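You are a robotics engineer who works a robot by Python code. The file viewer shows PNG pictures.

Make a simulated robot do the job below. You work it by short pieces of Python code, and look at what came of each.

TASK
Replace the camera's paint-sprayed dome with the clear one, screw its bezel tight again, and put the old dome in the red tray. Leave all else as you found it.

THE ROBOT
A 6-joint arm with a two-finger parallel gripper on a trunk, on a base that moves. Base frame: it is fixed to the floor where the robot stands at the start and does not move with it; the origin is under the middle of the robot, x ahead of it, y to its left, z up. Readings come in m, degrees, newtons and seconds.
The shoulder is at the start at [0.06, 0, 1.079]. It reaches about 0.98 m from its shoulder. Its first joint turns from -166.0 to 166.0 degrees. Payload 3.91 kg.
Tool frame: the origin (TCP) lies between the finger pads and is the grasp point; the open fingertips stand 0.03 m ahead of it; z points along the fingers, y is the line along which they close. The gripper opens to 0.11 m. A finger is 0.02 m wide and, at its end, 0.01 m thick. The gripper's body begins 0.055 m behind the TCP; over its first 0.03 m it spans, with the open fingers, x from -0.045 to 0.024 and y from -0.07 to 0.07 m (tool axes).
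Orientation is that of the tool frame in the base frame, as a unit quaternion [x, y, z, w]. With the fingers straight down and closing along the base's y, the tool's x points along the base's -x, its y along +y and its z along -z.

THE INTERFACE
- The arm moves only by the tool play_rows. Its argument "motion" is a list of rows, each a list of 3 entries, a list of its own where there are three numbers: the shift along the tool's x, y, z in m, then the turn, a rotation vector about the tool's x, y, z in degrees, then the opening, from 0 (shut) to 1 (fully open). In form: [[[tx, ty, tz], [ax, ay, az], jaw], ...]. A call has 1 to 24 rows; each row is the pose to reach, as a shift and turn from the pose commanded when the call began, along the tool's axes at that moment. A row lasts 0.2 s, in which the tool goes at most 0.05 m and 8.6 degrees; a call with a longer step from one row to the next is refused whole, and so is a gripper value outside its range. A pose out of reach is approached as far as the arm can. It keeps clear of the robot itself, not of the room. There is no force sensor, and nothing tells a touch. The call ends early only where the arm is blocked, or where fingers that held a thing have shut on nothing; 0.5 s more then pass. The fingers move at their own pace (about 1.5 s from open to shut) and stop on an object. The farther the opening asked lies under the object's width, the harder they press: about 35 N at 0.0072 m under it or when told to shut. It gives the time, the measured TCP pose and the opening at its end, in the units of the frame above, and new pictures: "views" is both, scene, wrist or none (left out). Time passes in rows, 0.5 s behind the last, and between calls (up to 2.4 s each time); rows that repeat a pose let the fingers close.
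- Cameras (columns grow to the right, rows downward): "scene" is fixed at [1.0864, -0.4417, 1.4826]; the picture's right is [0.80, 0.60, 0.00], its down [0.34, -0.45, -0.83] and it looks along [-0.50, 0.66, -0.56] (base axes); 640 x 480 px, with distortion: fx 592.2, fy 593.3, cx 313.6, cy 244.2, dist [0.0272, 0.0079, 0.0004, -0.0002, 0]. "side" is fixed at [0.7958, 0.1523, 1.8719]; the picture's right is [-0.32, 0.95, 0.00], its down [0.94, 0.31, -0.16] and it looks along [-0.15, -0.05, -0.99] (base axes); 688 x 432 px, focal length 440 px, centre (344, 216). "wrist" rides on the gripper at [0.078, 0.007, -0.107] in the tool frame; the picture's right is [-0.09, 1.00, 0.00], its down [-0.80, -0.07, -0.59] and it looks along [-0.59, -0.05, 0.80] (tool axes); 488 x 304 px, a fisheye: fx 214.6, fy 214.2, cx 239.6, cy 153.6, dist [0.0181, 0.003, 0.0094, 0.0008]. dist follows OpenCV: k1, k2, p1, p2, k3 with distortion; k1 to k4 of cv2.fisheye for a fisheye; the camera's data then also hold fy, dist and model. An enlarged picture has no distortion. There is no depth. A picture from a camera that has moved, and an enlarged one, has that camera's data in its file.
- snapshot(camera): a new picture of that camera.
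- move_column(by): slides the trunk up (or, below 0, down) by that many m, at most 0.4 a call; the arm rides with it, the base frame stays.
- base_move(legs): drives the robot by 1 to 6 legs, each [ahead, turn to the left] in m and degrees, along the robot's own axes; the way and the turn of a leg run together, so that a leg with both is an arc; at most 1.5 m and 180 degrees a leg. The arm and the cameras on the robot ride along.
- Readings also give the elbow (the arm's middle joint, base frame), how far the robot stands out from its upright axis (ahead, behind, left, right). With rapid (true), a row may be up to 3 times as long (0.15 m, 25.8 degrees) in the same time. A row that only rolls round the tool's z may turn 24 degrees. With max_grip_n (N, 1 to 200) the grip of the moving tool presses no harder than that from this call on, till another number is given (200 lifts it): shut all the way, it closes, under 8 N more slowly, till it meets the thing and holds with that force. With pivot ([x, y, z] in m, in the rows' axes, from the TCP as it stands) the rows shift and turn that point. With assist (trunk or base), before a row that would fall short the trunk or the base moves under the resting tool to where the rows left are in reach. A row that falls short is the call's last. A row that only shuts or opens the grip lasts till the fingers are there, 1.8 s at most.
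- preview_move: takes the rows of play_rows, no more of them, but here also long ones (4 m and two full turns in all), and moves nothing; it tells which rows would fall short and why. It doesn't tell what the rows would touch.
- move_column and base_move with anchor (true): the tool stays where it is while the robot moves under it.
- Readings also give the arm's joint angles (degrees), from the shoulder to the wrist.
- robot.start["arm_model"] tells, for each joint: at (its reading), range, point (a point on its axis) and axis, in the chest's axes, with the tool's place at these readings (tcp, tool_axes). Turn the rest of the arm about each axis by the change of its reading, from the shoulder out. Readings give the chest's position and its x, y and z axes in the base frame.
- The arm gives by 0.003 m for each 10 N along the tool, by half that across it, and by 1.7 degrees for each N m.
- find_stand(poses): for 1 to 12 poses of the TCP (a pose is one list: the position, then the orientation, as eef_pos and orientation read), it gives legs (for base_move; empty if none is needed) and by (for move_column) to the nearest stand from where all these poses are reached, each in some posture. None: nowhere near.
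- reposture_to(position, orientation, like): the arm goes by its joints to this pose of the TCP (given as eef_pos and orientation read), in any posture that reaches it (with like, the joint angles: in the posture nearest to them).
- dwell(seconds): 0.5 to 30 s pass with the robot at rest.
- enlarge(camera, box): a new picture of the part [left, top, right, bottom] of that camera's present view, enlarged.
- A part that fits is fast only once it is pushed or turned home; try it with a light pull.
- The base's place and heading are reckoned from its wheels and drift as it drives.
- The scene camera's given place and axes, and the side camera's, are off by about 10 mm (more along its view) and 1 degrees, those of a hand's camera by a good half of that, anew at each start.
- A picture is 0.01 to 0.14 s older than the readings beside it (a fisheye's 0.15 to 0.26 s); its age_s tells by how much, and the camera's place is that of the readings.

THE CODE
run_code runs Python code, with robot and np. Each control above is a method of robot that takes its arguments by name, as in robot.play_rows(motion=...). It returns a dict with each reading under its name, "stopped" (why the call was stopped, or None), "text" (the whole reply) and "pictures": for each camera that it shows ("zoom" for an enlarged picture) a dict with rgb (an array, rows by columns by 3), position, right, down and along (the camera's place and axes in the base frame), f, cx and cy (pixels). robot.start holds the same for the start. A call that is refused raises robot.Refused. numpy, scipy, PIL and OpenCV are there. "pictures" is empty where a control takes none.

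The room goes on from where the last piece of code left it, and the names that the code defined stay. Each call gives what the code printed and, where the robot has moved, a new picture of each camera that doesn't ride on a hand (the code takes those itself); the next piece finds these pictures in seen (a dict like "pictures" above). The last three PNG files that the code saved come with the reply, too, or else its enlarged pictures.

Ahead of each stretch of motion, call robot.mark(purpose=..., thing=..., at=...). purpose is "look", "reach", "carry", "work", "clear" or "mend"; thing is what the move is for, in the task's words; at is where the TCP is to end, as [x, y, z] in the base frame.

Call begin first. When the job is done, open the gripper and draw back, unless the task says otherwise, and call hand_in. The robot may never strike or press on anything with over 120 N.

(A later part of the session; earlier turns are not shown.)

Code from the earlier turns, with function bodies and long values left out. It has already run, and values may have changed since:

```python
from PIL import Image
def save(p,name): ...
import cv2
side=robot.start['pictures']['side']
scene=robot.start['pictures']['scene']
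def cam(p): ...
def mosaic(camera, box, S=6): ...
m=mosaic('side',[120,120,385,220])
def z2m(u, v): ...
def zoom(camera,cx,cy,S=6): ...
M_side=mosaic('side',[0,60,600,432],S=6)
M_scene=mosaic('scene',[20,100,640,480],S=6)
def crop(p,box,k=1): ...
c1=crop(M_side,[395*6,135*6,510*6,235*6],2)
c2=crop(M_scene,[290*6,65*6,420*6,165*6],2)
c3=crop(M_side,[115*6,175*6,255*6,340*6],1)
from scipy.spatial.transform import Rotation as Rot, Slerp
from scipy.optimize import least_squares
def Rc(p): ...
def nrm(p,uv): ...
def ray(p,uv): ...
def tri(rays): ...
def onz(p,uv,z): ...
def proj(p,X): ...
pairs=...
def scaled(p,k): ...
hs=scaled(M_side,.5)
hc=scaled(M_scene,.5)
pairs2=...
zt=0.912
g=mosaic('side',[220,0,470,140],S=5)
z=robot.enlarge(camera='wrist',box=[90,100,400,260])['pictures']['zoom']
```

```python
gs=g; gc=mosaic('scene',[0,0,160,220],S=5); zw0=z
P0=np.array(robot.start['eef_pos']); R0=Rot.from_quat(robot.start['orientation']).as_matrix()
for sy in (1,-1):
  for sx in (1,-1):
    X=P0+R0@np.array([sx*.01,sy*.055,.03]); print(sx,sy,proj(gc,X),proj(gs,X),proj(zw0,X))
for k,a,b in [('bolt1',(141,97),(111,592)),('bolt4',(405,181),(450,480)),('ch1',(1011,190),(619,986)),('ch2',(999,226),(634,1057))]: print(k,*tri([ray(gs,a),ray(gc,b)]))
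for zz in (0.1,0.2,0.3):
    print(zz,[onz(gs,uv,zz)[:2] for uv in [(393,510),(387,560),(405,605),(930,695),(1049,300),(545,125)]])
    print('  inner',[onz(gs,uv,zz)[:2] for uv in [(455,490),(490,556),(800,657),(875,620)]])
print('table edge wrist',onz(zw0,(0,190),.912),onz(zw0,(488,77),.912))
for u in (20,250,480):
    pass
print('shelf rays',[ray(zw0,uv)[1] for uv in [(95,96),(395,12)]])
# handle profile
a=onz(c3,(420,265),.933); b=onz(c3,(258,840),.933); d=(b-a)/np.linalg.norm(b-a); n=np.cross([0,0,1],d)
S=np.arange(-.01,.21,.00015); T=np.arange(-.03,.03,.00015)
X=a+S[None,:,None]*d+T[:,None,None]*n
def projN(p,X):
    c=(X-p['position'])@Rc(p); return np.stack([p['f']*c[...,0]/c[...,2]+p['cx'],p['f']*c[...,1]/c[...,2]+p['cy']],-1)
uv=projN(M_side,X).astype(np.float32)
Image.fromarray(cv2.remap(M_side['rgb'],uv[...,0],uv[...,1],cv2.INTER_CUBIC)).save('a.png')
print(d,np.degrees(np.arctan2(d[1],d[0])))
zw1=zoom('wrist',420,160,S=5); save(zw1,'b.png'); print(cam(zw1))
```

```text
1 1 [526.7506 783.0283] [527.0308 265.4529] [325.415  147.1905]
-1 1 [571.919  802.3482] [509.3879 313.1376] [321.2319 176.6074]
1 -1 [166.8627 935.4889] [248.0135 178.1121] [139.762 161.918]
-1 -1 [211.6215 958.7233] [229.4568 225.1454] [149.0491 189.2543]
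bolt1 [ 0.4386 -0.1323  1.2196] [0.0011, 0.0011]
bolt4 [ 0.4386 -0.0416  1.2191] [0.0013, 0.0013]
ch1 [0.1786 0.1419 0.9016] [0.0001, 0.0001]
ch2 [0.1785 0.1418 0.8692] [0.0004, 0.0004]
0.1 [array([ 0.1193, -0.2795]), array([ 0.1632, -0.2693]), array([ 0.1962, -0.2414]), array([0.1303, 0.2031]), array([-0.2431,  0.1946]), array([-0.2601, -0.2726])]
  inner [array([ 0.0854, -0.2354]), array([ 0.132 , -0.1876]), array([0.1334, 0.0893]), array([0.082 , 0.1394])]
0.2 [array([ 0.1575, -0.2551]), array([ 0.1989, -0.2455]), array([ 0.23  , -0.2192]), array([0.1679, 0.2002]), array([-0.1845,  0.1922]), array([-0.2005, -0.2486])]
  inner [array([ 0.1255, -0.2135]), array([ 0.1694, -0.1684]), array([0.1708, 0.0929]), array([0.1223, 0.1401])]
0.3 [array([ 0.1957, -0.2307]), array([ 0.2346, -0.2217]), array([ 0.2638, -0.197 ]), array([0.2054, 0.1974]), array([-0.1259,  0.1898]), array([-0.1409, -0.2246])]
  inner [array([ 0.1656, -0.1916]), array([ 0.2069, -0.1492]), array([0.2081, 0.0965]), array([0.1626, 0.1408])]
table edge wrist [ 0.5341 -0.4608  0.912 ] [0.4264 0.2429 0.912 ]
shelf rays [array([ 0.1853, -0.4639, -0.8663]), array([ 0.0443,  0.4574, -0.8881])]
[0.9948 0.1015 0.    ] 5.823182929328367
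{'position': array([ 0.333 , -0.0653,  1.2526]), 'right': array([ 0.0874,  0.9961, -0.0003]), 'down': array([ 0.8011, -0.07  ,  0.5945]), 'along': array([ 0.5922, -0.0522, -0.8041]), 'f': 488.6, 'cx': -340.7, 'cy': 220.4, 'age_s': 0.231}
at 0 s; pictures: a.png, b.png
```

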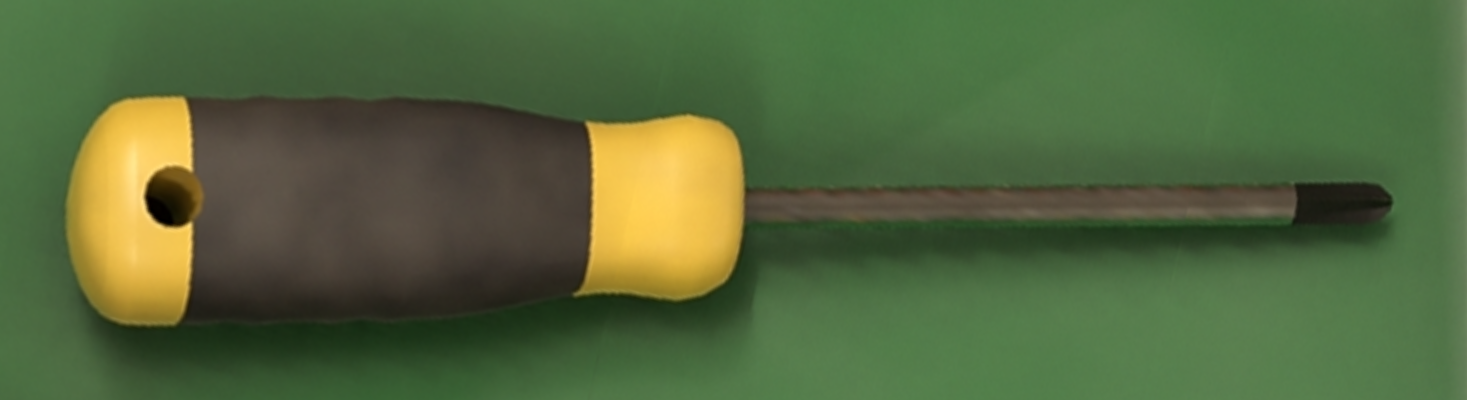

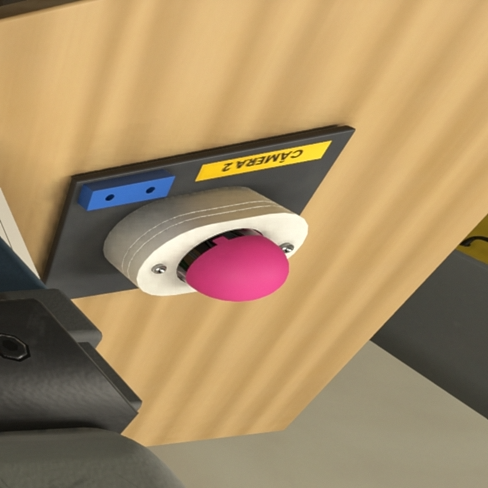

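```python
robot.mark(purpose='reach',thing='screwdriver',at=[0.551,-0.072,1.246])
r=robot.move_column(by=0.10); print(r['text'])
r=robot.base_move(legs=[[0.14,0]]); print(r['text'])
w=robot.snapshot(camera='wrist'); print(w['text']); print(cam(w['pictures']['wrist'])); save(w['pictures']['wrist'],'a.png')
print(cam(r['pictures']['scene']))
```

```text
t: 1.8
eef_pos: [0.4126, -0.071, 1.247]
orientation: [0.0, 1.0, 0.0, 0.0]
width: 0.1099
joint angles: [11.5, -4.0, 0.0, 120.1, 0.0, 63.9, -11.5]
elbow: [0.0673, -0.0022, 1.5801]
trunk travel left (down, up): [-0.604, 0.006]
robot x, y, heading: [0.0007, -0.0022, -0.2]
stands out: [0.46, 0.26, 0.28, 0.263]
chest position: [0.0002, -0.0005, 1.1782]
chest axes: [[1.0, 0.0, 0.0], [0.0, 1.0, -0.0001], [0.0, 0.0001, 1.0]]
t: 3.5
eef_pos: [0.5511, -0.072, 1.2461]
orientation: [0.001, 1.0, 0.0, 0.0]
width: 0.1099
joint angles: [11.5, -4.1, 0.0, 120.1, 0.0, 64.0, -11.5]
elbow: [0.2121, 0.0005, 1.5805]
trunk travel left (down, up): [-0.604, 0.006]
robot x, y, heading: [0.1409, -0.0, -0.0]
stands out: [0.459, 0.26, 0.28, 0.263]
chest position: [0.14, 0.001, 1.1792]
chest axes: [[1.0, -0.0022, 0.0005], [0.0022, 1.0, 0.0], [-0.0005, 0.0, 1.0]]
taken
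{'position': array([ 0.4736, -0.0642,  1.3534]), 'right': array([ 0.0905,  0.9959, -0.0002]), 'down': array([ 0.8005, -0.0727,  0.5949]), 'along': array([ 0.5925, -0.0541, -0.8038]), 'f': 214.6, 'cx': 239.6, 'cy': 153.6, 'fy': 214.2, 'dist': array([0.0181, 0.003 , 0.0094, 0.0008]), 'model': 'fisheye', 'age_s': 0.217}
{'position': array([ 1.0864, -0.4417,  1.4826]), 'right': array([0.7982, 0.6024, 0.    ]), 'down': array([ 0.3402, -0.4508, -0.8253]), 'along': array([-0.4971,  0.6588, -0.5647]), 'f': 592.2, 'cx': 313.6, 'cy': 244.2, 'fy': 593.3, 'dist': array([ 0.0272,  0.0079,  0.0004, -0.0002,  0.    ]), 'model': 'radial', 'age_s': 0.044}
at 3 s; pictures: scene, side, a.png
```

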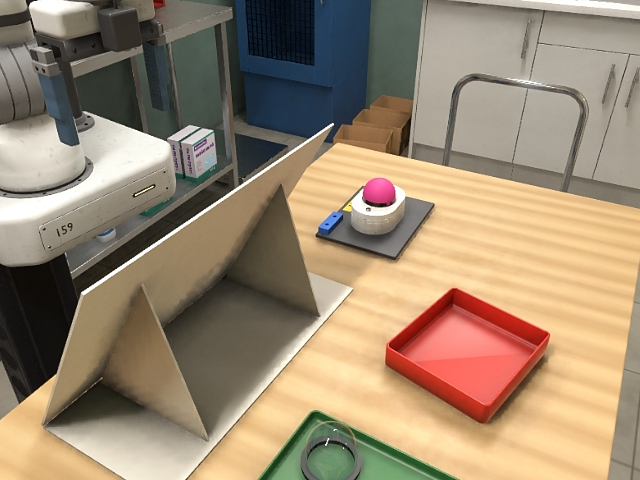

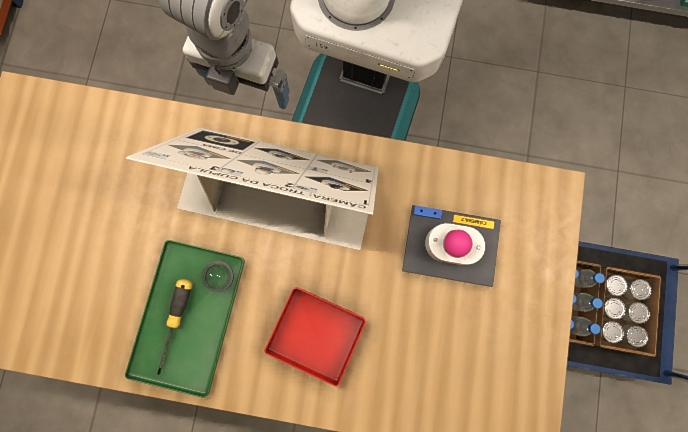

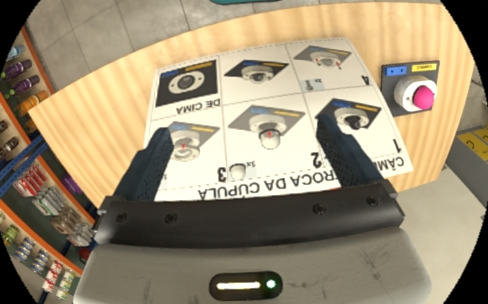

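```python
AM=robot.start['arm_model']; CH=np.array([0.14,0,1.1787])
PT=np.array(AM['point']); AX=np.array(AM['axis']); AT=np.array(AM['at']); RG=np.array(AM['range'])
RD=np.diag([-1.,1,-1])
def fk(q,full=False):
    R=np.eye(3); t=np.zeros(3); Ts=[]
    for i in range(7):
        if i!=2:
            Ri=Rot.from_rotvec(AX[i]/np.linalg.norm(AX[i])*np.radians(q[i]-AT[i])).as_matrix()
            t=t+R@(PT[i]-Ri@PT[i]); R=R@Ri
        Ts.append((R,t+CH))
    P=R@np.array(AM['tcp'])+t+CH
    if full: return P,R@RD,[Ts[i][0]@PT[i]+Ts[i][1] for i in range(7)]
    return P,R@RD
IDX=[0,1,3,4,5,6]
def ik(P,R,q0):
    def f(x):
        q=np.zeros(7); q[IDX]=x; p,r_=fk(q)
        return np.r_[(p-P)*5,Rot.from_matrix(R.T@r_).as_rotvec()]
    s=least_squares(f,np.array(q0,float)[IDX]); q=np.zeros(7); q[IDX]=s.x
    return q,np.linalg.norm(s.fun)
class St: pass
st=St(); st.P=CH+np.array(AM['tcp']); st.R=RD.copy(); st.j=1.0; st.q=AT.copy(); st.log=[]
def rz(a): return Rot.from_euler('z',a,degrees=True).as_matrix()
def ry(a): return Rot.from_euler('y',a,degrees=True).as_matrix()
def rx(a): return Rot.from_euler('x',a,degrees=True).as_matrix()
def ori(yaw,tilt=0): return rz(yaw)@ry(-tilt)@RD   # tilt>0: fingers lean ahead
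def rows_of(path):
    return [[(st.R.T@(P-st.P)).tolist(),np.degrees(Rot.from_matrix(st.R.T@R).as_rotvec()).tolist(),float(np.clip(j,0,1))] for P,R,j in path]
def play(path,quiet=False,**kw):
    n=int(np.ceil(len(path)/24)); k=int(np.ceil(len(path)/n))
    for i in range(0,len(path),k):
        ch=path[i:i+k]
        r=robot.play_rows(motion=rows_of(ch),**kw)
        st.P,st.R,st.j=np.array(ch[-1][0]),np.array(ch[-1][1]),ch[-1][2]; st.q=np.array(r['joint angles']); st.r=r
        e=np.array(r['eef_pos'])-st.P; er=np.degrees(Rot.from_matrix(Rot.from_quat(r['orientation']).as_matrix()@st.R.T).as_rotvec())
        st.log.append((st.P.copy(),st.R.copy(),{k_:v for k_,v in r.items() if k_!='pictures'}))
        if not quiet or r['stopped']: print('t',r['t'],'cmd',st.P,'err mm',np.round(e*1e3,1),'deg',np.round(er,2),'w',r['width'],'q',r['joint angles'],'trunk',r['trunk travel left (down, up)'][1])
        if r['stopped']:
            print(r['text']); raise RuntimeError('stopped: '+str(r['stopped']))
    return r
from scipy.interpolate import PchipInterpolator
def path_thru(wps,v=0.04,w=7.5,start=None,nmin=2,ease=True):
    s0=start or (st.P,st.R,st.j); W=[s0]+[(np.array(p,float),R,j) for p,R,j in wps]
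    d=[max(np.linalg.norm(b[0]-a[0])/v,np.degrees(Rot.from_matrix(a[1].T@b[1]).magnitude())/w,1e-3) for a,b in zip(W,W[1:])]
    s=np.r_[0,np.cumsum(d)]
    fp=PchipInterpolator(s,np.array([x[0] for x in W])); fr=Slerp(s,Rot.from_matrix(np.array([x[1] for x in W])))
    ss=np.linspace(0,s[-1],400); PP=fp(ss); RR=fr(ss)
    c=np.r_[0,np.cumsum(np.maximum(np.maximum(np.linalg.norm(np.diff(PP,axis=0),axis=1)/v,np.degrees((RR[:-1].inv()*RR[1:]).magnitude())/w),1e-9))]
    n=nmin
    while True:
        sp=np.array([min(1,(i+.8)/2.2,(n-i-.4)/2.4) if ease else 1 for i in range(n)])
        if sp.sum()>=c[-1]: break
        n+=1
    u=np.clip(np.interp(np.cumsum(sp)/sp.sum()*c[-1],c,ss),0,s[-1]); u[-1]=s[-1]
    return [(fp(x),fr(x).as_matrix(),float(np.interp(x,s,[y[2] for y in W]))) for x in u]
# cameras
BASE={'side':cam(side),'scene':cam(scene),'wrist':cam(w['pictures']['wrist'])}
SIZE={'side':(688,432),'scene':(640,480),'wrist':(488,304)}
def rawpix(c,d):
    b=BASE[c]; d=np.atleast_2d(d).astype(float); K=np.array([[b['f'],0,b['cx']],[0,b.get('fy',b['f']),b['cy']],[0,0,1.]])
    if c=='wrist':
        th=np.arctan2(np.hypot(d[:,0],d[:,1]),d[:,2]); k=b['dist']; td=th*(1+k[0]*th**2+k[1]*th**4+k[2]*th**6+k[3]*th**8); ph=np.arctan2(d[:,1],d[:,0])
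        return np.stack([K[0,0]*td*np.cos(ph)+K[0,2],K[1,1]*td*np.sin(ph)+K[1,2]],1)
    return cv2.projectPoints(d,np.zeros(3),np.zeros(3),K,np.array(b.get('dist',np.zeros(5))))[0][:,0]
CAL0={'side':(np.array(side['position']),Rc(side)),'scene':(np.array(scene['position']),Rc(scene)),'wrist':(np.array([0.078,0.0068,-0.1068]),RD.T@Rc(zw0))}
CAL=dict(CAL0)
def campose(c,P=None,R=None,cal=None):
    o,Q=(cal or CAL)[c]
    if c=='wrist':
        P=st.P if P is None else P; R=st.R if R is None else R
        return P+R@o,R@Q
    return o,Q
V={}
def view(name,c,X,half,N=900,S=6,aspect=1.0,up=None,fn=None):
    """virtual pinhole picture aimed at base point X, half = half width in m at X"""
    o,Q=campose(c); d=Q.T@(np.array(X,float)-o); D=np.linalg.norm(d); d/=D
    dn=np.array([0,1.,0]) if up is None else -Q.T@np.array(up,float)
    xr=np.cross(dn,d); xr/=np.linalg.norm(xr); Rv=np.array([xr,np.cross(d,xr),d]).T
    Wd,Hd=N,int(N*aspect); f=N/2/(half/D); K=np.array([[f,0,Wd/2-.5],[0,f,Hd/2-.5],[0,0,1]])
    gx,gy=np.meshgrid(np.linspace(0,Wd,9),np.linspace(0,Hd,9)); px=rawpix(c,(Rv@np.linalg.inv(K)@np.stack([gx.ravel(),gy.ravel(),np.ones(81)])).T)
    W,H=SIZE[c]; lo=np.clip(px.min(0)-1,0,[W,H]); hi=np.clip(px.max(0)+1,0,[W,H])
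    tw,th=(W/S,H/S) if c!='wrist' else (W/S*0.9,W/S*0.9)
    out=np.zeros((Hd,Wd,3),np.float32); ws=np.zeros((Hd,Wd),np.float32)
    def cs(a,b,t):
        if b-a<=t*.96: return [(a+b)/2]
        n=int(np.ceil((b-a-t*.9)/(t*.8)))+1; return np.linspace(a+t*.45,b-t*.45,n)
    for y in cs(lo[1],hi[1],th):
        for x in cs(lo[0],hi[0],tw):
            x0=float(np.clip(x-tw/2,0,W-tw)); y0=float(np.clip(y-th/2,0,H-th))
            z=robot.enlarge(camera=c,box=[x0,y0,x0+tw,y0+th])['pictures']['zoom']
            Kz=np.array([[z['f'],0,z['cx']-.5],[0,z['f'],z['cy']-.5],[0,0,1]]); Hm=Kz@Rv@np.linalg.inv(K)
            h_,w_=z['rgb'].shape[:2]; wt=np.outer(np.minimum(np.arange(h_),np.arange(h_)[::-1]).clip(2,40)-2,np.minimum(np.arange(w_),np.arange(w_)[::-1]).clip(2,40)-2).astype(np.float32)
            im=z['rgb'].astype(np.float32); k=z['f']/f
            if k>1.3: im=cv2.GaussianBlur(im,(0,0),0.35*k)
            a=cv2.warpPerspective(im,Hm,(Wd,Hd),flags=cv2.INTER_CUBIC|cv2.WARP_INVERSE_MAP); m=cv2.warpPerspective(wt,Hm,(Wd,Hd),flags=cv2.INTER_LINEAR|cv2.WARP_INVERSE_MAP)
            out+=a*m[...,None]; ws+=m
    v=dict(c=c,Rv=Rv,f=f,cx=Wd/2,cy=Hd/2,P=st.P.copy(),R=st.R.copy(),rgb=np.clip(out/np.maximum(ws,1e-6)[...,None],0,255).astype(np.uint8))
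    V[name]=v
    if fn: save(v,fn)
    return v
def vproj(v,X,cal=None):
    v=V[v] if isinstance(v,str) else v
    o,Q=campose(v['c'],v['P'],v['R'],cal); c=(np.array(X,float)-o)@(Q@v['Rv'])
    return np.stack([v['f']*c[...,0]/c[...,2]+v['cx'],v['f']*c[...,1]/c[...,2]+v['cy']],-1)
def vray(v,uv):
    v=V[v] if isinstance(v,str) else v
    o,Q=campose(v['c'],v['P'],v['R']); d=Q@v['Rv']@nrm(v,uv); return o,d/np.linalg.norm(d)
def vz(v,uv,z):
    o,d=vray(v,uv); return o+d*(z-o[2])/d[2]
def T(x): return st.P+st.R@np.array(x,float)
def reg(name,c,p,P=None,R=None): V[name]=dict(c=c,Rv=np.eye(3),f=p['f'],cx=p['cx'],cy=p['cy'],P=P,R=R,rgb=p.get('rgb'))
Pstart=st.P-[0.14,0,0.1]
reg('c1','side',c1);reg('c2','scene',c2);reg('c3','side',c3);reg('hs','side',hs);reg('hc','scene',hc);reg('gs0','side',gs,Pstart,RD);reg('gc0','scene',gc,Pstart,RD);reg('zw1','wrist',zw1,Pstart,RD)
import time; t0=time.time()
view('g1c','scene',T([0,0,-.03]),0.10,fn='a.png'); view('g1s','side',T([0,0,-.05]),0.11,fn='b.png'); view('w1','wrist',[.62,.35,.94],0.11,fn='c.png')
print(time.time()-t0)
```

```text
15.100330352783203
at 3 s; pictures: a.png, b.png, c.png
```

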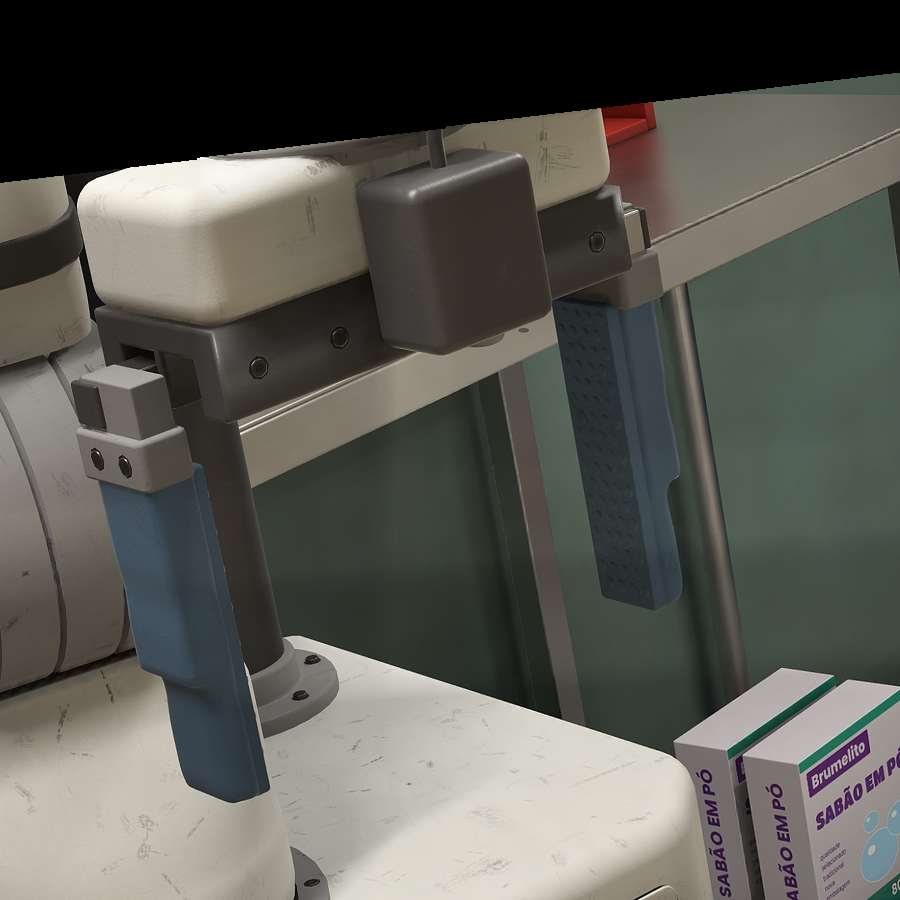

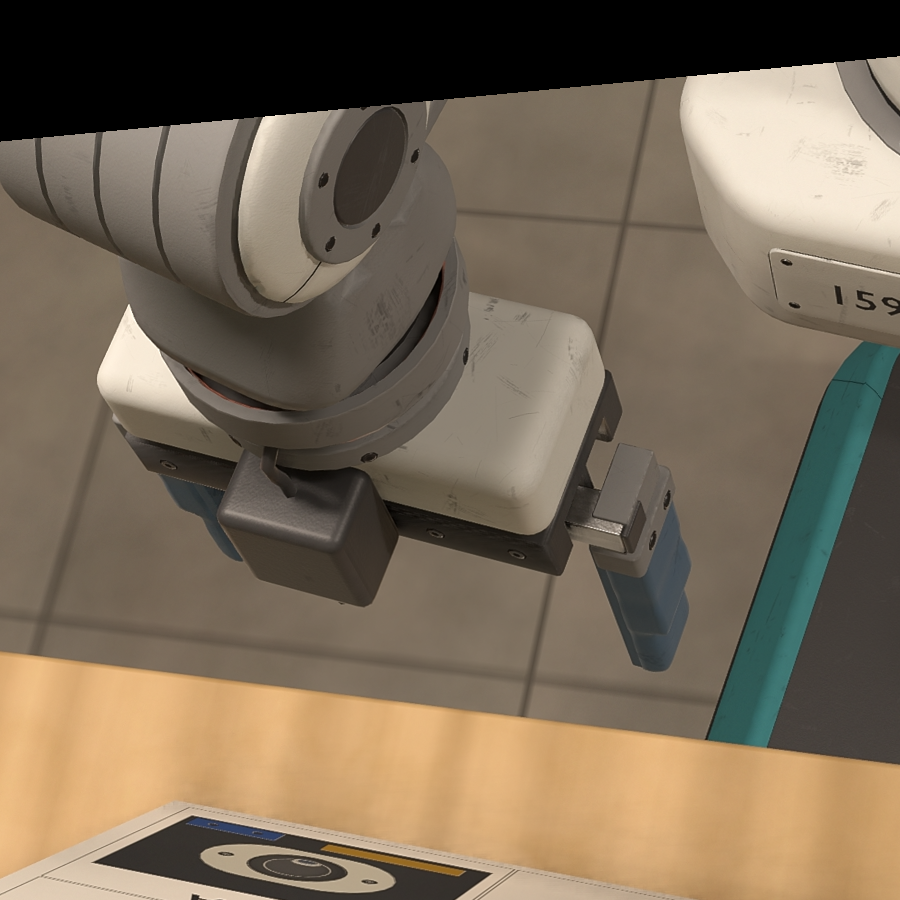

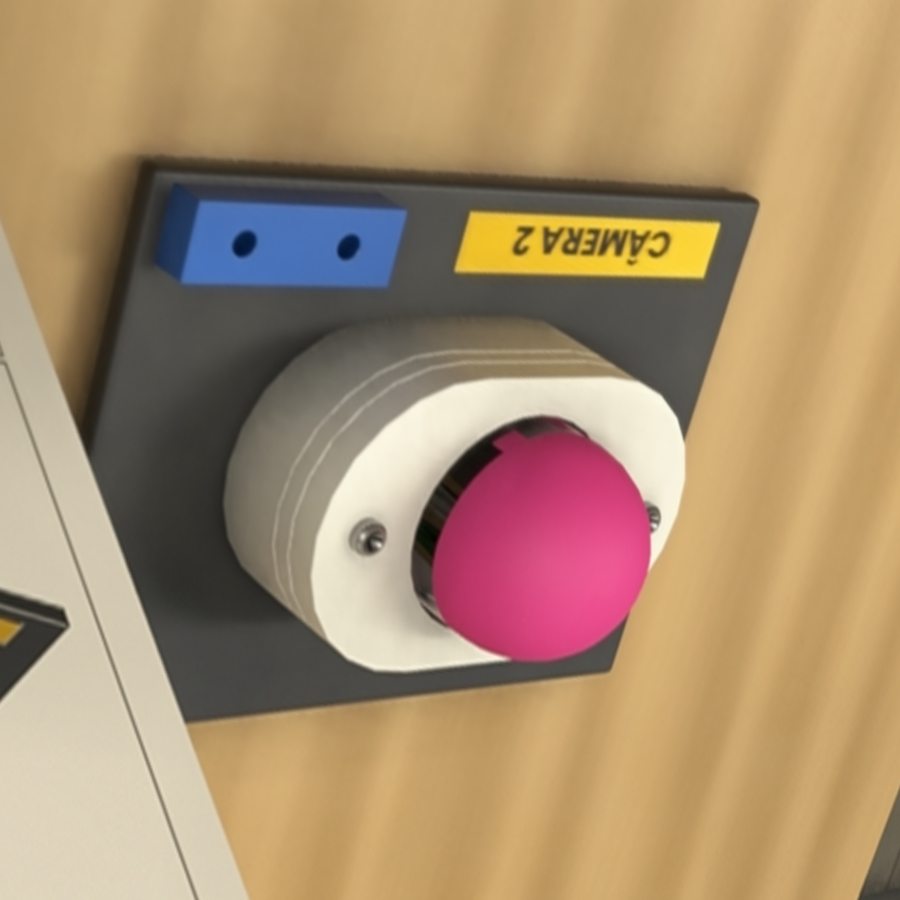

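```python
view('f1a','wrist',T([.018,-.047,-.035]),0.075,N=1000,fn='a.png'); view('f1b','wrist',T([.018,.047,-.035]),0.07,N=1000,fn='b.png')
view('w1b','wrist',[.62,-.05,1.04],0.55,N=1500,aspect=0.7,S=4,fn='c.png')
```

```text
at 3 s; pictures: a.png, b.png, c.png
```

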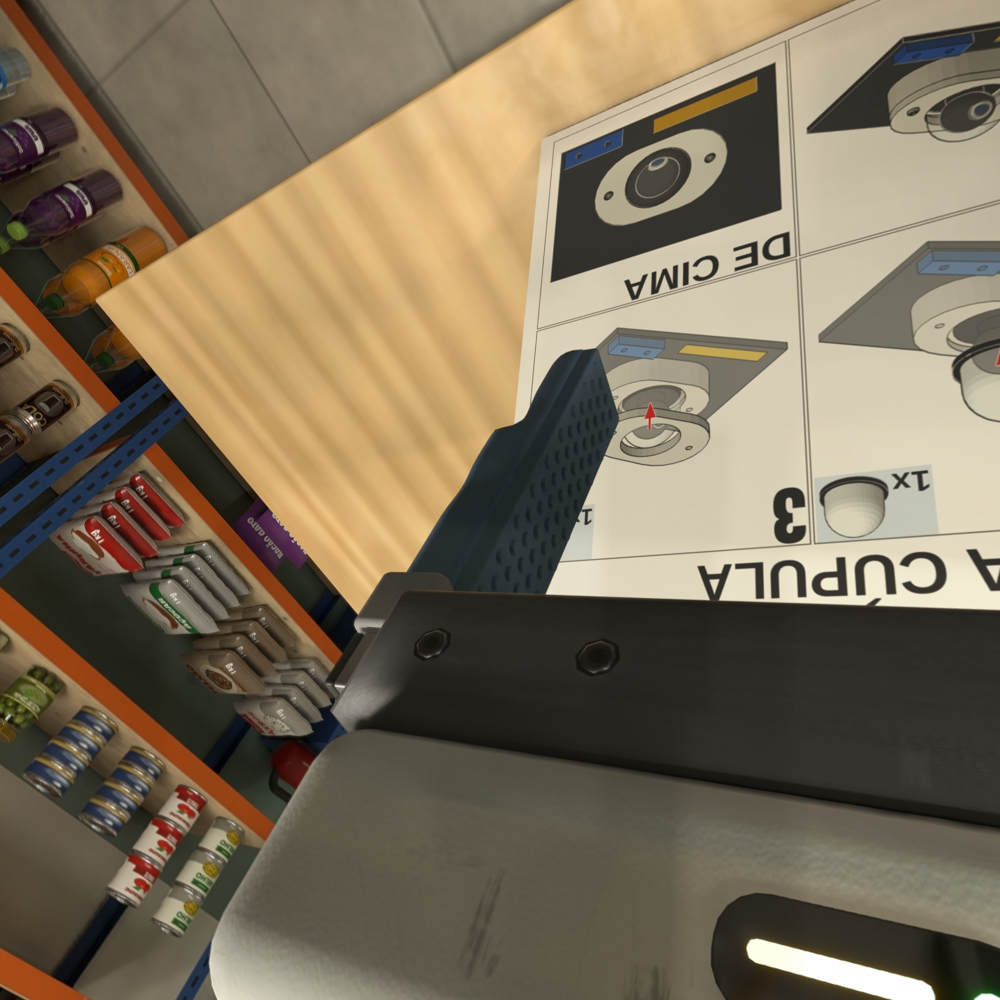

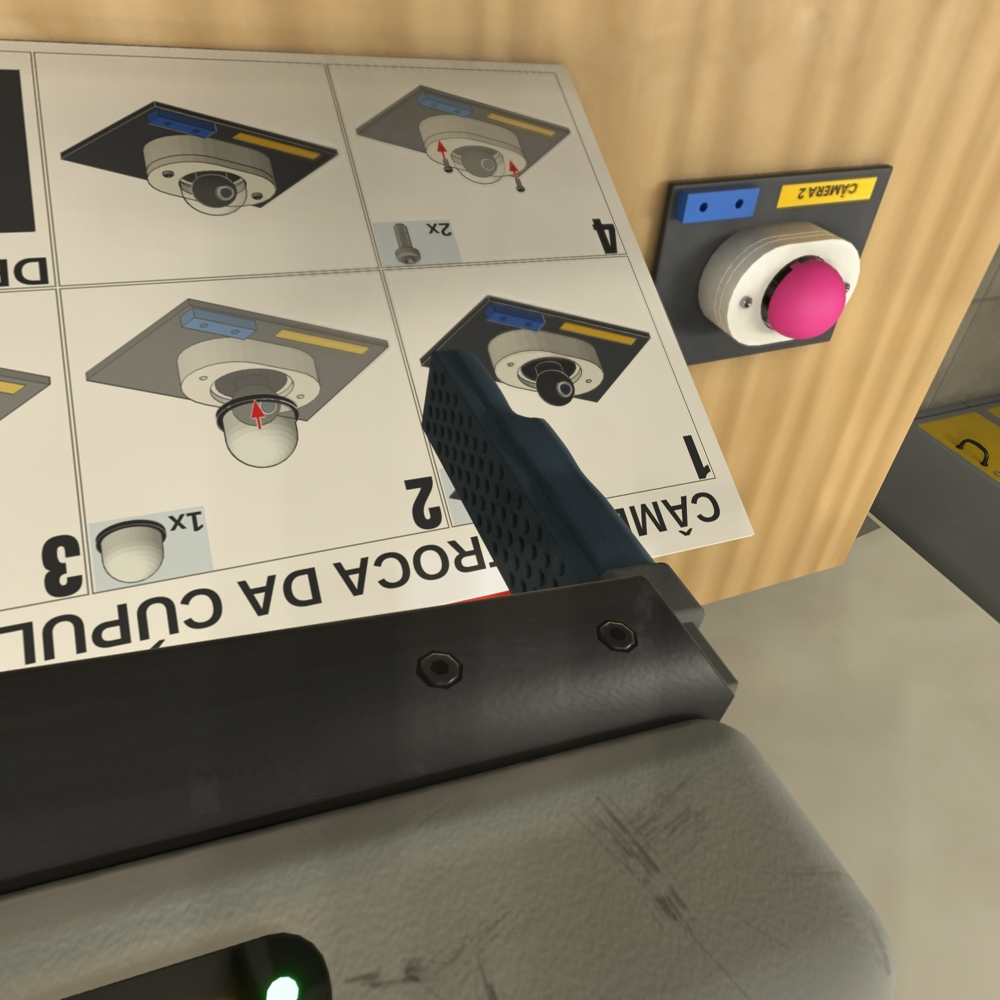

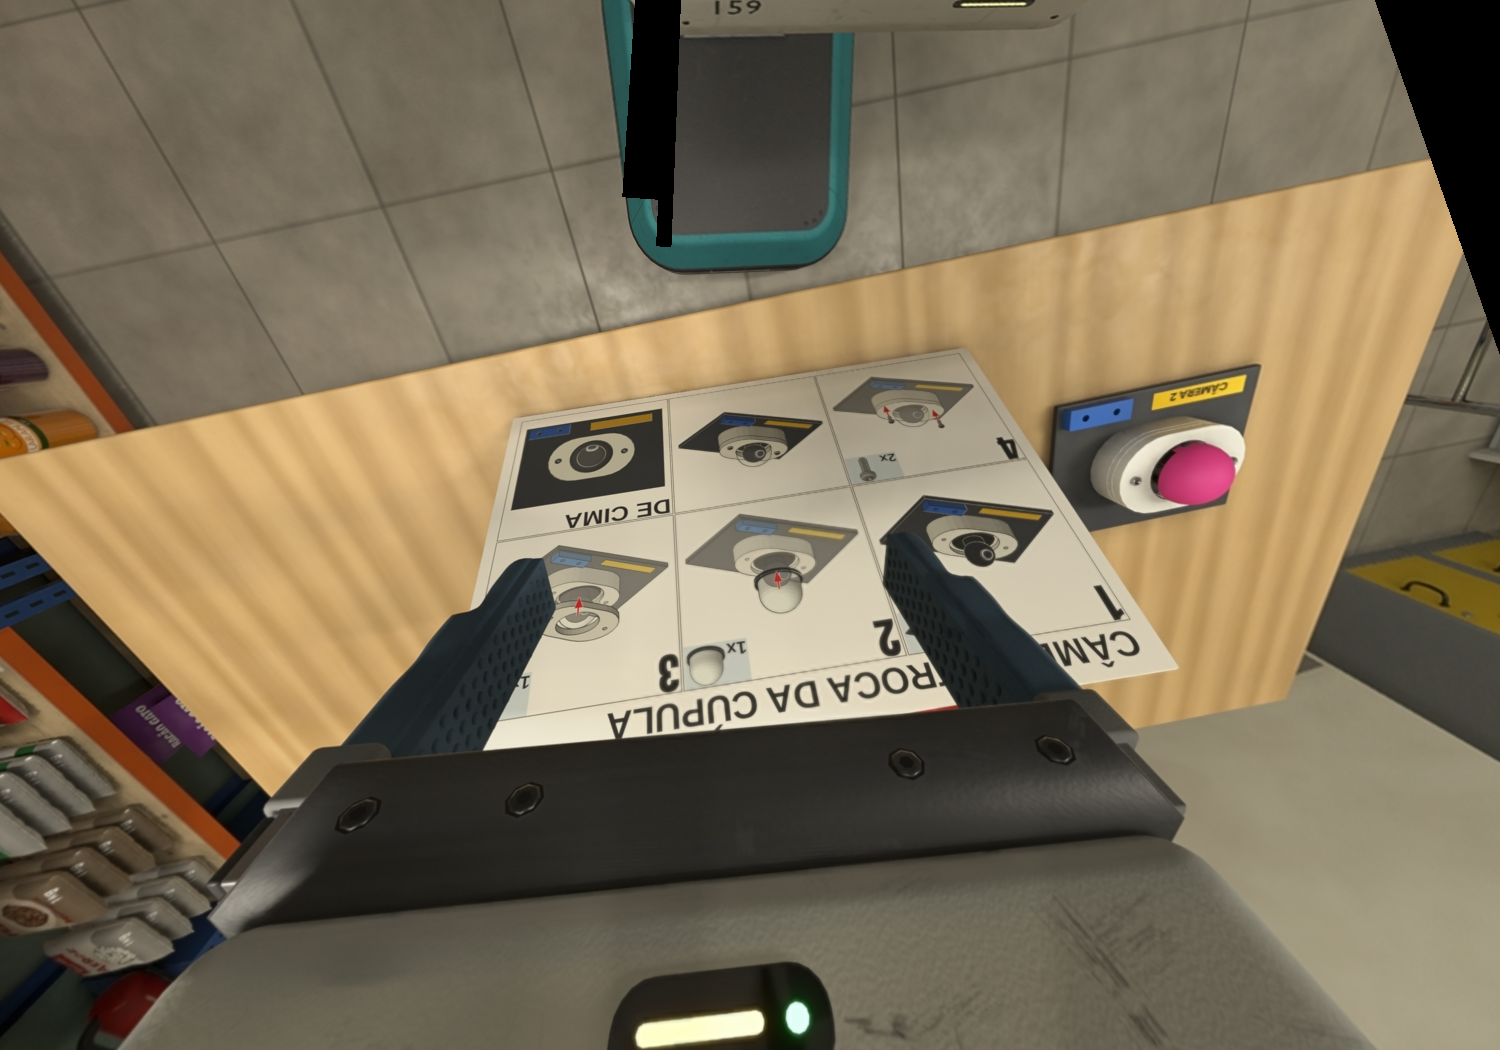

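```python
reg('m','side',m)
OBS=[]
def ob(v,sig=0.7,**kw):
    for k,uv in kw.items():
        OBS[:]=[o for o in OBS if not (o[0]==v and o[1]==k)]
        OBS.append((v,k,np.array(uv,float),sig))
for k,(a,b) in pairs.items():
    if not k.startswith('pl'): ob('c1',1.2,**{k:a}); ob('c2',1.2,**{k:b})
for k in ['bd_topR','bd_topL','bd_baseL','stL','stR','tab']:
    a,b=pairs2[k]; ob('hs',1,**{k:a}); ob('hc',1,**{k:b})
ob('c1',1.2,lab2=(1191,321),lab3=(1182,406),lab4=(699,323),screwB=(1008.5,627))
ob('w1',1,h1=(244.5,244),h2=(348.5,246.5),b1=(199,200),b2=(407,209),b3=(388,287),b4=(181,284),lab1=(470,211),lab2=(720,222),lab3=(705,278),lab4=(454,273),screwA=(372.5,540.5))
ob('zw1',.7,h1=(109,197.5),h2=(151,190),screwA=(161,269.5),screwB=(288.5,248),lab1=(202,165),lab2=(331,141),lab3=(321,158.5),lab4=(195,181))
ob('m',1.5,k1=(1519,556),k2=(1493,512),k3=(1527,285),k4=(495,53)); ob('w1b',1,k1=(1179,669),k2=(1130,620),k3=(960,353),k4=(524,421))
ob('g1c',1,Gm1=(259,368),Gm2=(339.5,338),Gm4=(597,242)); ob('g1c',2,Gtpp=(602,597),Gtmp=(655,611),Gtmm=(270,792))
ob('g1s',1,Gm1=(168.5,465),Gm3=(435,534),Gm4=(516.5,554))
ob('gs0',1,Gm1=(141,97),Gm3=(345,162),Gm4=(405,181)); ob('gc0',1,Gm1=(111,592),Gm2=(193,565),Gm4=(450,480))
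ob('f1a',1.2,Gp1=(432,644),Gp2=(598,657)); ob('f1a',1.5,Gtpm=(598,348),Gtmm=(619,419))
ob('f1b',1.2,Gp3=(439.5,669),Gp4=(617,636)); ob('f1b',1.5,Gtpp=(432,350),Gtmp=(421,424))
def gpt(k,g):
    if k[1]=='t': return np.array([g[4]*(1 if k[2]=='p' else -1),g[5]*(1 if k[3]=='p' else -1),g[6]])
    return np.array([g[0]*(1 if k[1]=='p' else -1),[-g[1],-g[2],g[2],g[1]][int(k[2])-1],g[3]])
G0=np.array([.022,.046,.026,-.066,.01,.055,.03]); GS=np.array([.005,.005,.005,.005,.0007,.0004,.0004])
PTS={}; DP={}
def pkey(v): return None if v['P'] is None else tuple(np.round(np.r_[v['P'],v['R'].ravel()],5))+(v.get('tag',0),)
def BA(verbose=True):
    global CAL,GP
    names=sorted({o[1] for o in OBS if o[1][0]!='G'}); names=[n for n in names if sum(o[1]==n for o in OBS)>1]
    obs=[o for o in OBS if o[1][0]=='G' or o[1] in names]
    keys=[]
    for o in obs:
        v=V[o[0]]
        if (v['c']=='wrist' or o[1][0] in 'GH') and pkey(v) not in keys: keys.append(pkey(v))
    def init(n):
        rs=[]
        for o in obs:
            if o[1]==n:
                a,d=vray(o[0],o[2]); v=V[o[0]]
                rs.append((v['R'].T@(a-v['P']),v['R'].T@d) if n[0]=='H' else (a,d))
        return tri(rs)[0]
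    X0=np.array([init(n) for n in names]); nk=len(keys)
    sg=np.concatenate([[.008]*3+[.015]*3]*2+[[.004]*3+[.008]*3]+[GS]+[([.002]*3+[.004]*3 if abs(k[0]-Pstart[0])<1e-4 else [.0004]*3+[.0015]*3) for k in keys])
    def unpack(x):
        y=x[:len(sg)]*sg
        cal={c:(CAL0[c][0]+y[6*i:6*i+3],Rot.from_rotvec(y[6*i+3:6*i+6]).as_matrix()@CAL0[c][1]) for i,c in enumerate(['side','scene','wrist'])}
        dp={k:(y[25+6*i:28+6*i],Rot.from_rotvec(y[28+6*i:31+6*i]).as_matrix()) for i,k in enumerate(keys)}
        return cal,G0+y[18:25],dp,dict(zip(names,X0+x[len(sg):].reshape(-1,3)*.01))
    ok=[pkey(V[o[0]]) for o in obs]
    def res(x):
        cal,g,dp,pts=unpack(x); out=[]
        for (vn,k,uv,s),kk in zip(obs,ok):
            v=V[vn]
            if kk in dp: v=dict(v,P=v['P']+dp[kk][0],R=dp[kk][1]@v['R'])
            X=v['P']+v['R']@gpt(k,g) if k[0]=='G' else v['P']+v['R']@pts[k] if k[0]=='H' else pts[k]
            out.append((vproj(v,X,cal)-uv)/s)
        return np.r_[np.concatenate(out),x[:len(sg)]]
    s=least_squares(res,np.zeros(len(sg)+X0.size),loss='soft_l1',f_scale=2,max_nfev=25)
    cal,GP,dp,pts=unpack(s.x); CAL.update(cal); PTS.update(pts); DP.update(dp)
    e=s.fun[:2*len(obs)].reshape(-1,2); print('rms',np.sqrt((e**2).mean()),'G',GP)
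    for o,ee in zip(obs,e):
        if np.abs(ee).max()>2.2: print('  bad',o[0],o[1],ee*o[3])
    sd=np.sqrt(np.diag(np.linalg.inv(s.jac.T@s.jac)))
    for i,c in enumerate(['side','scene','wrist']): print(c,np.round((s.x[:18]*sg[:18])[6*i:6*i+6]*np.r_[[1e3]*3,[57.3]*3],2),'sd',np.round((sd[:18]*sg[:18])[6*i:6*i+6]*np.r_[[1e3]*3,[57.3]*3],2))
    for k in keys: print(' pose',np.array(k[:3]),np.round(dp[k][0]*1e3,2),np.round(np.degrees(Rot.from_matrix(dp[k][1]).as_rotvec()),2))
    if verbose:
        for i,n in enumerate(names): print(n,pts[n],np.round(sd[len(sg)+3*i:len(sg)+3*i+3]*10,1))
BA()
```

```text
rms 0.49087597055916904 G [ 0.0235  0.045   0.0247 -0.0628  0.0095  0.0549  0.0298]
side [-13.39   5.55  -8.77   0.5   -0.52  -0.02] sd [2.14 2.23 3.71 0.15 0.15 0.13]
scene [ -6.44  14.93 -13.01   0.23   0.18  -0.17] sd [3.21 2.48 2.35 0.11 0.18 0.14]
wrist [ 1.33 -3.31  2.47 -0.32 -0.22  0.22] sd [0.57 0.17 0.86 0.07 0.15 0.1 ]
 pose [ 0.5511 -0.0716  1.247 ] [ 0.01 -0.25  0.06] [-0.03 -0.01 -0.02]
 pose [ 0.4111 -0.0716  1.147 ] [ 1.25 -0.47  2.32] [ 0.03  0.01 -0.07]
b1 [0.577  0.2565 0.9307] [1.2 2.1 2. ]
b2 [0.5685 0.3143 0.9307] [1.3 2.5 2.1]
b3 [0.5872 0.3169 0.9311] [1.3 2.5 2.1]
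b4 [0.596  0.2596 0.9308] [1.2 2.1 2. ]
bd_baseL [0.7044 0.1743 0.9108] [1.5 1.9 2.2]
bd_topL [0.6645 0.1714 1.1655] [1.1 1.6 1. ]
bd_topR [ 0.7059 -0.2382  1.1661] [1.3 1.2 1. ]
h1 [0.5843 0.2722 0.9311] [1.2 2.2 2. ]
h2 [0.5799 0.3012 0.9311] [1.3 2.4 2.1]
k1 [0.6623 0.1706 1.1688] [1.  1.5 1. ]
k2 [0.6483 0.1604 1.1423] [1.  1.5 1.1]
k3 [0.5221 0.147  0.9199] [1.3 1.7 2.8]
k4 [ 0.5601 -0.2455  0.9161] [1.2 2.  3.6]
lab1 [0.5676 0.3435 0.9195] [1.3 2.6 2.2]
lab2 [0.5544 0.4302 0.9196] [1.5 3.1 2.2]
lab3 [0.5699 0.4327 0.9204] [1.5 3.2 2.2]
lab4 [0.5833 0.3459 0.9201] [1.3 2.6 2.2]
screwA [0.639  0.3143 0.9617] [1.3 2.4 1.9]
screwB [0.6253 0.403  0.9613] [1.4 2.9 2.1]
stL [0.7014 0.0939 0.9094] [1.5 1.5 2.2]
stR [ 0.7269 -0.1542  0.9111] [1.6 1.2 2.3]
tab [0.3794 0.5955 0.9089] [2.5 4.5 3.2]
at 3 s; pictures: none, as the robot has not moved
```

```python
ZT=0.909
butt=vz('c3',(420,265),ZT+.021); tip=vz('c3',(258,840),ZT+.006); neck=vz('c3',(341,556),ZT+.016); cd=vz('c3',(616,249),ZT+.008)
print(butt,neck,tip,cd, np.degrees(np.arctan2(*(neck-butt)[1::-1])))
print(vz('c3',(258,840),ZT+.012),vz('c3',(258,840),ZT+.02))
for k,uv in [('g1',(498,541)),('g2',(376,952)),('g3',(622,1011)),('g4',(731,597))]: print(k,vz('hs',uv,ZT+.015))
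bR=tri([vray('hs',(601,204)),vray('hc',(71,968))])[0]; bL=bR+PTS['bd_topL']-PTS['bd_topR']
a_,b_=np.meshgrid(np.linspace(0,1,60),np.linspace(0,1,40)); a_=a_.reshape(-1,1); b_=b_.reshape(-1,1)
BOARD=[bR+a_*(bL-bR)+b_*(PTS['bd_topR']+[0,0,.003]-bR)]
for s_,fr_ in ((PTS['stR'],.2),(PTS['stL'],.8)):
    ap=bR+fr_*(bL-bR)+.8*(PTS['bd_topR']-bR); BOARD.append(np.linspace(ap,s_,40))
BOARD=np.vstack(BOARD)
def segd(a,b,X=BOARD):
    t=np.clip((X-a)@(b-a)/((b-a)@(b-a)),0,1); return np.linalg.norm(X-a-t[:,None]*(b-a),axis=1).min()
def boxd(P,R,lo,hi,X=BOARD):
    Y=(X-P)@R; return np.linalg.norm(np.maximum(np.maximum(np.array(lo)-Y,Y-np.array(hi)),0),axis=1).min()
def check(path,q=None,every=True,held=None):
    q=st.q if q is None else q; out=[]
    for P,R,j in path:
        q,e=ik(P,R,q); _,_,pts=fk(q,True); fa=(pts[5]-pts[4])/np.linalg.norm(pts[5]-pts[4])
        row=np.r_[P,q[IDX],segd(pts[5],pts[5]-.37*fa),segd(pts[5],P-.09*R[:,2]),segd(pts[1],pts[3]),min(boxd(P,R,[-.05,-.08,-.11],[.03,.08,-.055]),boxd(P,R,[-.011,-.055*j-.016,-.06],[.011,.055*j+.016,.03]),boxd(P,R,[.03,-.02,-.13],[.1,.03,-.085])),segd(P+R@held[0],P+R@held[1]) if held is not None else 1,e]
        out.append(row)
    out=np.array(out)
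    if every:
        for o in out: print(np.round(o[:3],3),np.round(o[3:9]),'fore,wrist,upper,hand,held,ik',np.round(o[9:],3))
    print('n',len(path),'min clear',np.round(out[:,9:14].min(0),3),'ik',out[:,14].max().round(4),'qmin',out[:,3:9].min(0).round(),'qmax',out[:,3:9].max(0).round())
    return q
YAW=5.8
p1=path_thru([([.68,-.11,1.25],ori(2,4),.85),([.79,-.14,1.22],ori(4,6),.65),([.885,-.155,1.08],ori(YAW,8),.5)])
q=check(p1)
check([(np.array([.905,-.153,.948]),ori(YAW,t),.5) for t in (0,8,15,25)],q)
print(robot.preview_move(motion=rows_of(p1))['text'])
```

```text
[ 0.8813 -0.1553  0.93  ] [ 0.9832 -0.146   0.925 ] [ 1.0828 -0.1407  0.915 ] [ 0.8554 -0.0959  0.917 ] 5.2038907347683185
[ 1.0809 -0.1388  0.921 ] [ 1.0784 -0.1363  0.929 ]
g1 [ 0.8184 -0.226   0.924 ]
g2 [ 1.1053 -0.1992  0.924 ]
g3 [ 1.088  -0.0269  0.924 ]
g4 [ 0.8028 -0.055   0.924 ]
[ 0.564 -0.076  1.248] [ 12.  -2. 118.   0.  64. -12.] fore,wrist,upper,hand,held,ik [0.311 0.21  0.42  0.117 1.    0.   ]
[ 0.595 -0.085  1.249] [ 12.   2. 114.   0.  63. -13.] fore,wrist,upper,hand,held,ik [0.302 0.196 0.42  0.093 1.    0.   ]
[ 0.631 -0.096  1.25 ] [ 13.   6. 108.   1.  63. -14.] fore,wrist,upper,hand,held,ik [0.294 0.182 0.42  0.067 1.    0.   ]
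[ 0.668 -0.107  1.25 ] [ 13.  11. 102.   1.  63. -15.] fore,wrist,upper,hand,held,ik [0.288 0.173 0.42  0.052 1.    0.   ]
[ 0.705 -0.117  1.248] [ 14.  16.  96.   1.  64. -17.] fore,wrist,upper,hand,held,ik [0.283 0.169 0.42  0.048 1.    0.   ]
[ 0.742 -0.128  1.24 ] [ 14.  21.  89.   2.  65. -18.] fore,wrist,upper,hand,held,ik [0.276 0.165 0.42  0.053 1.    0.   ]
[ 0.777 -0.137  1.227] [ 14.  26.  83.   2.  65. -18.] fore,wrist,upper,hand,held,ik [0.268 0.164 0.419 0.075 1.    0.   ]
[ 0.809 -0.144  1.207] [ 14.  32.  78.   2.  65. -19.] fore,wrist,upper,hand,held,ik [0.258 0.164 0.396 0.103 1.    0.   ]
[ 0.836 -0.149  1.18 ] [ 14.  37.  74.   2.  63. -20.] fore,wrist,upper,hand,held,ik [0.241 0.162 0.371 0.088 1.    0.   ]
[ 0.857 -0.152  1.148] [ 14.  41.  71.   3.  61. -20.] fore,wrist,upper,hand,held,ik [0.22  0.162 0.346 0.07  1.    0.   ]
[ 0.873 -0.154  1.113] [ 14.  45.  69.   3.  59. -20.] fore,wrist,upper,hand,held,ik [0.196 0.167 0.321 0.066 1.    0.   ]
[ 0.882 -0.155  1.089] [ 14.  48.  68.   3.  57. -21.] fore,wrist,upper,hand,held,ik [0.18  0.171 0.304 0.071 1.    0.   ]
[ 0.885 -0.155  1.08 ] [ 14.  49.  67.   3.  56. -21.] fore,wrist,upper,hand,held,ik [0.174 0.172 0.298 0.072 1.    0.   ]
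n 13 min clear [0.174 0.162 0.298 0.048 1.   ] ik 0.0 qmin [ 12.  -2.  67.   0.  56. -21.] qmax [ 14.  49. 118.   3.  65. -12.]
[ 0.905 -0.153  0.948] [ 12.  66.  53.   0.  60. -18.] fore,wrist,upper,hand,held,ik [0.093 0.206 0.179 0.108 1.    0.   ]
[ 0.905 -0.153  0.948] [ 13.  62.  63.   4.  47. -21.] fore,wrist,upper,hand,held,ik [0.092 0.179 0.209 0.094 1.    0.   ]
[ 0.905 -0.153  0.948] [ 14.  59.  71.   8.  36. -26.] fore,wrist,upper,hand,held,ik [0.084 0.155 0.23  0.082 1.    0.   ]
[ 0.905 -0.153  0.948] [ 15.  56.  79.  23.  23. -40.] fore,wrist,upper,hand,held,ik [0.064 0.125 0.251 0.062 1.    0.   ]
n 4 min clear [0.064 0.125 0.179 0.062 1.   ] ik 0.0 qmin [ 12.  56.  53.   0.  23. -40.] qmax [ 15.  66.  79.  23.  60. -18.]
every row is in reach
at 3 s; pictures: scene, side
```

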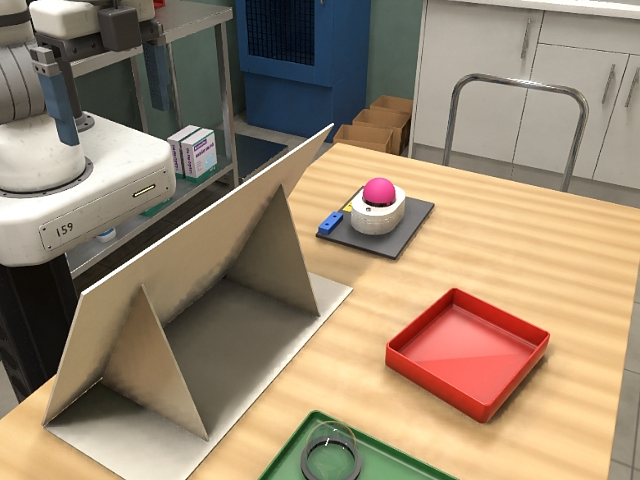

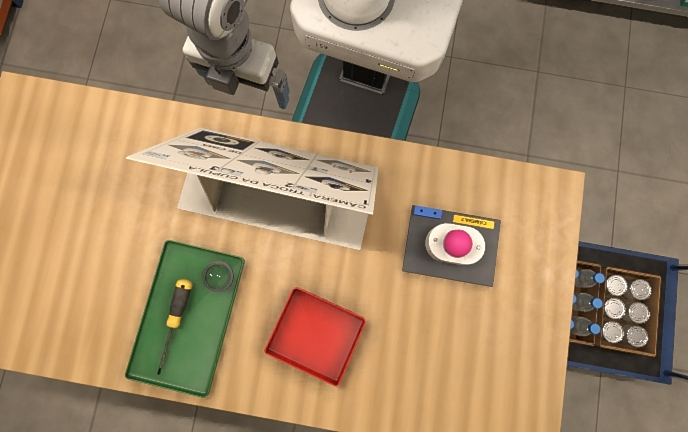

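```python
robot.mark(purpose='reach',thing='screwdriver',at=[0.885,-0.155,1.08])
r=play(p1); print(r['text'])
view('w2','wrist',[.93,-.13,.92],0.15,N=1200,S=5,fn='a.png')
view('g2c','scene',T([0,0,-.04]),0.12,fn='b.png'); view('g2s','side',T([0,0,-.05]),0.13,fn='c.png')
```

```text
t 6.5 cmd [ 0.885 -0.155  1.08 ] err mm [-0.2 -1.8 -1. ] deg [-0.16 -0.05 -0.18] w 0.055 q [13.5, 49.1, 0.0, 67.1, 3.0, 56.3, -20.9] trunk 0.006
t: 6.5
eef_pos: [0.8848, -0.1568, 1.079]
orientation: [-0.049, 0.996, 0.002, 0.07]
width: 0.055
joint angles: [13.5, 49.1, 0.0, 67.1, 3.0, 56.3, -20.9]
elbow: [0.5192, -0.0789, 1.4102]
joints allow a turn about the tool's z of: [190.0, -150.0]
trunk travel left (down, up): [-0.604, 0.006]
robot x, y, heading: [0.141, -0.0, -0.0]
stands out: [0.783, 0.26, 0.28, 0.263]
chest position: [0.1411, 0.0007, 1.178]
chest axes: [[1.0, -0.0021, -0.0001], [0.0021, 1.0, 0.0], [0.0001, 0.0, 1.0]]
at 6 s; pictures: scene, side, a.png, b.png, c.png
```

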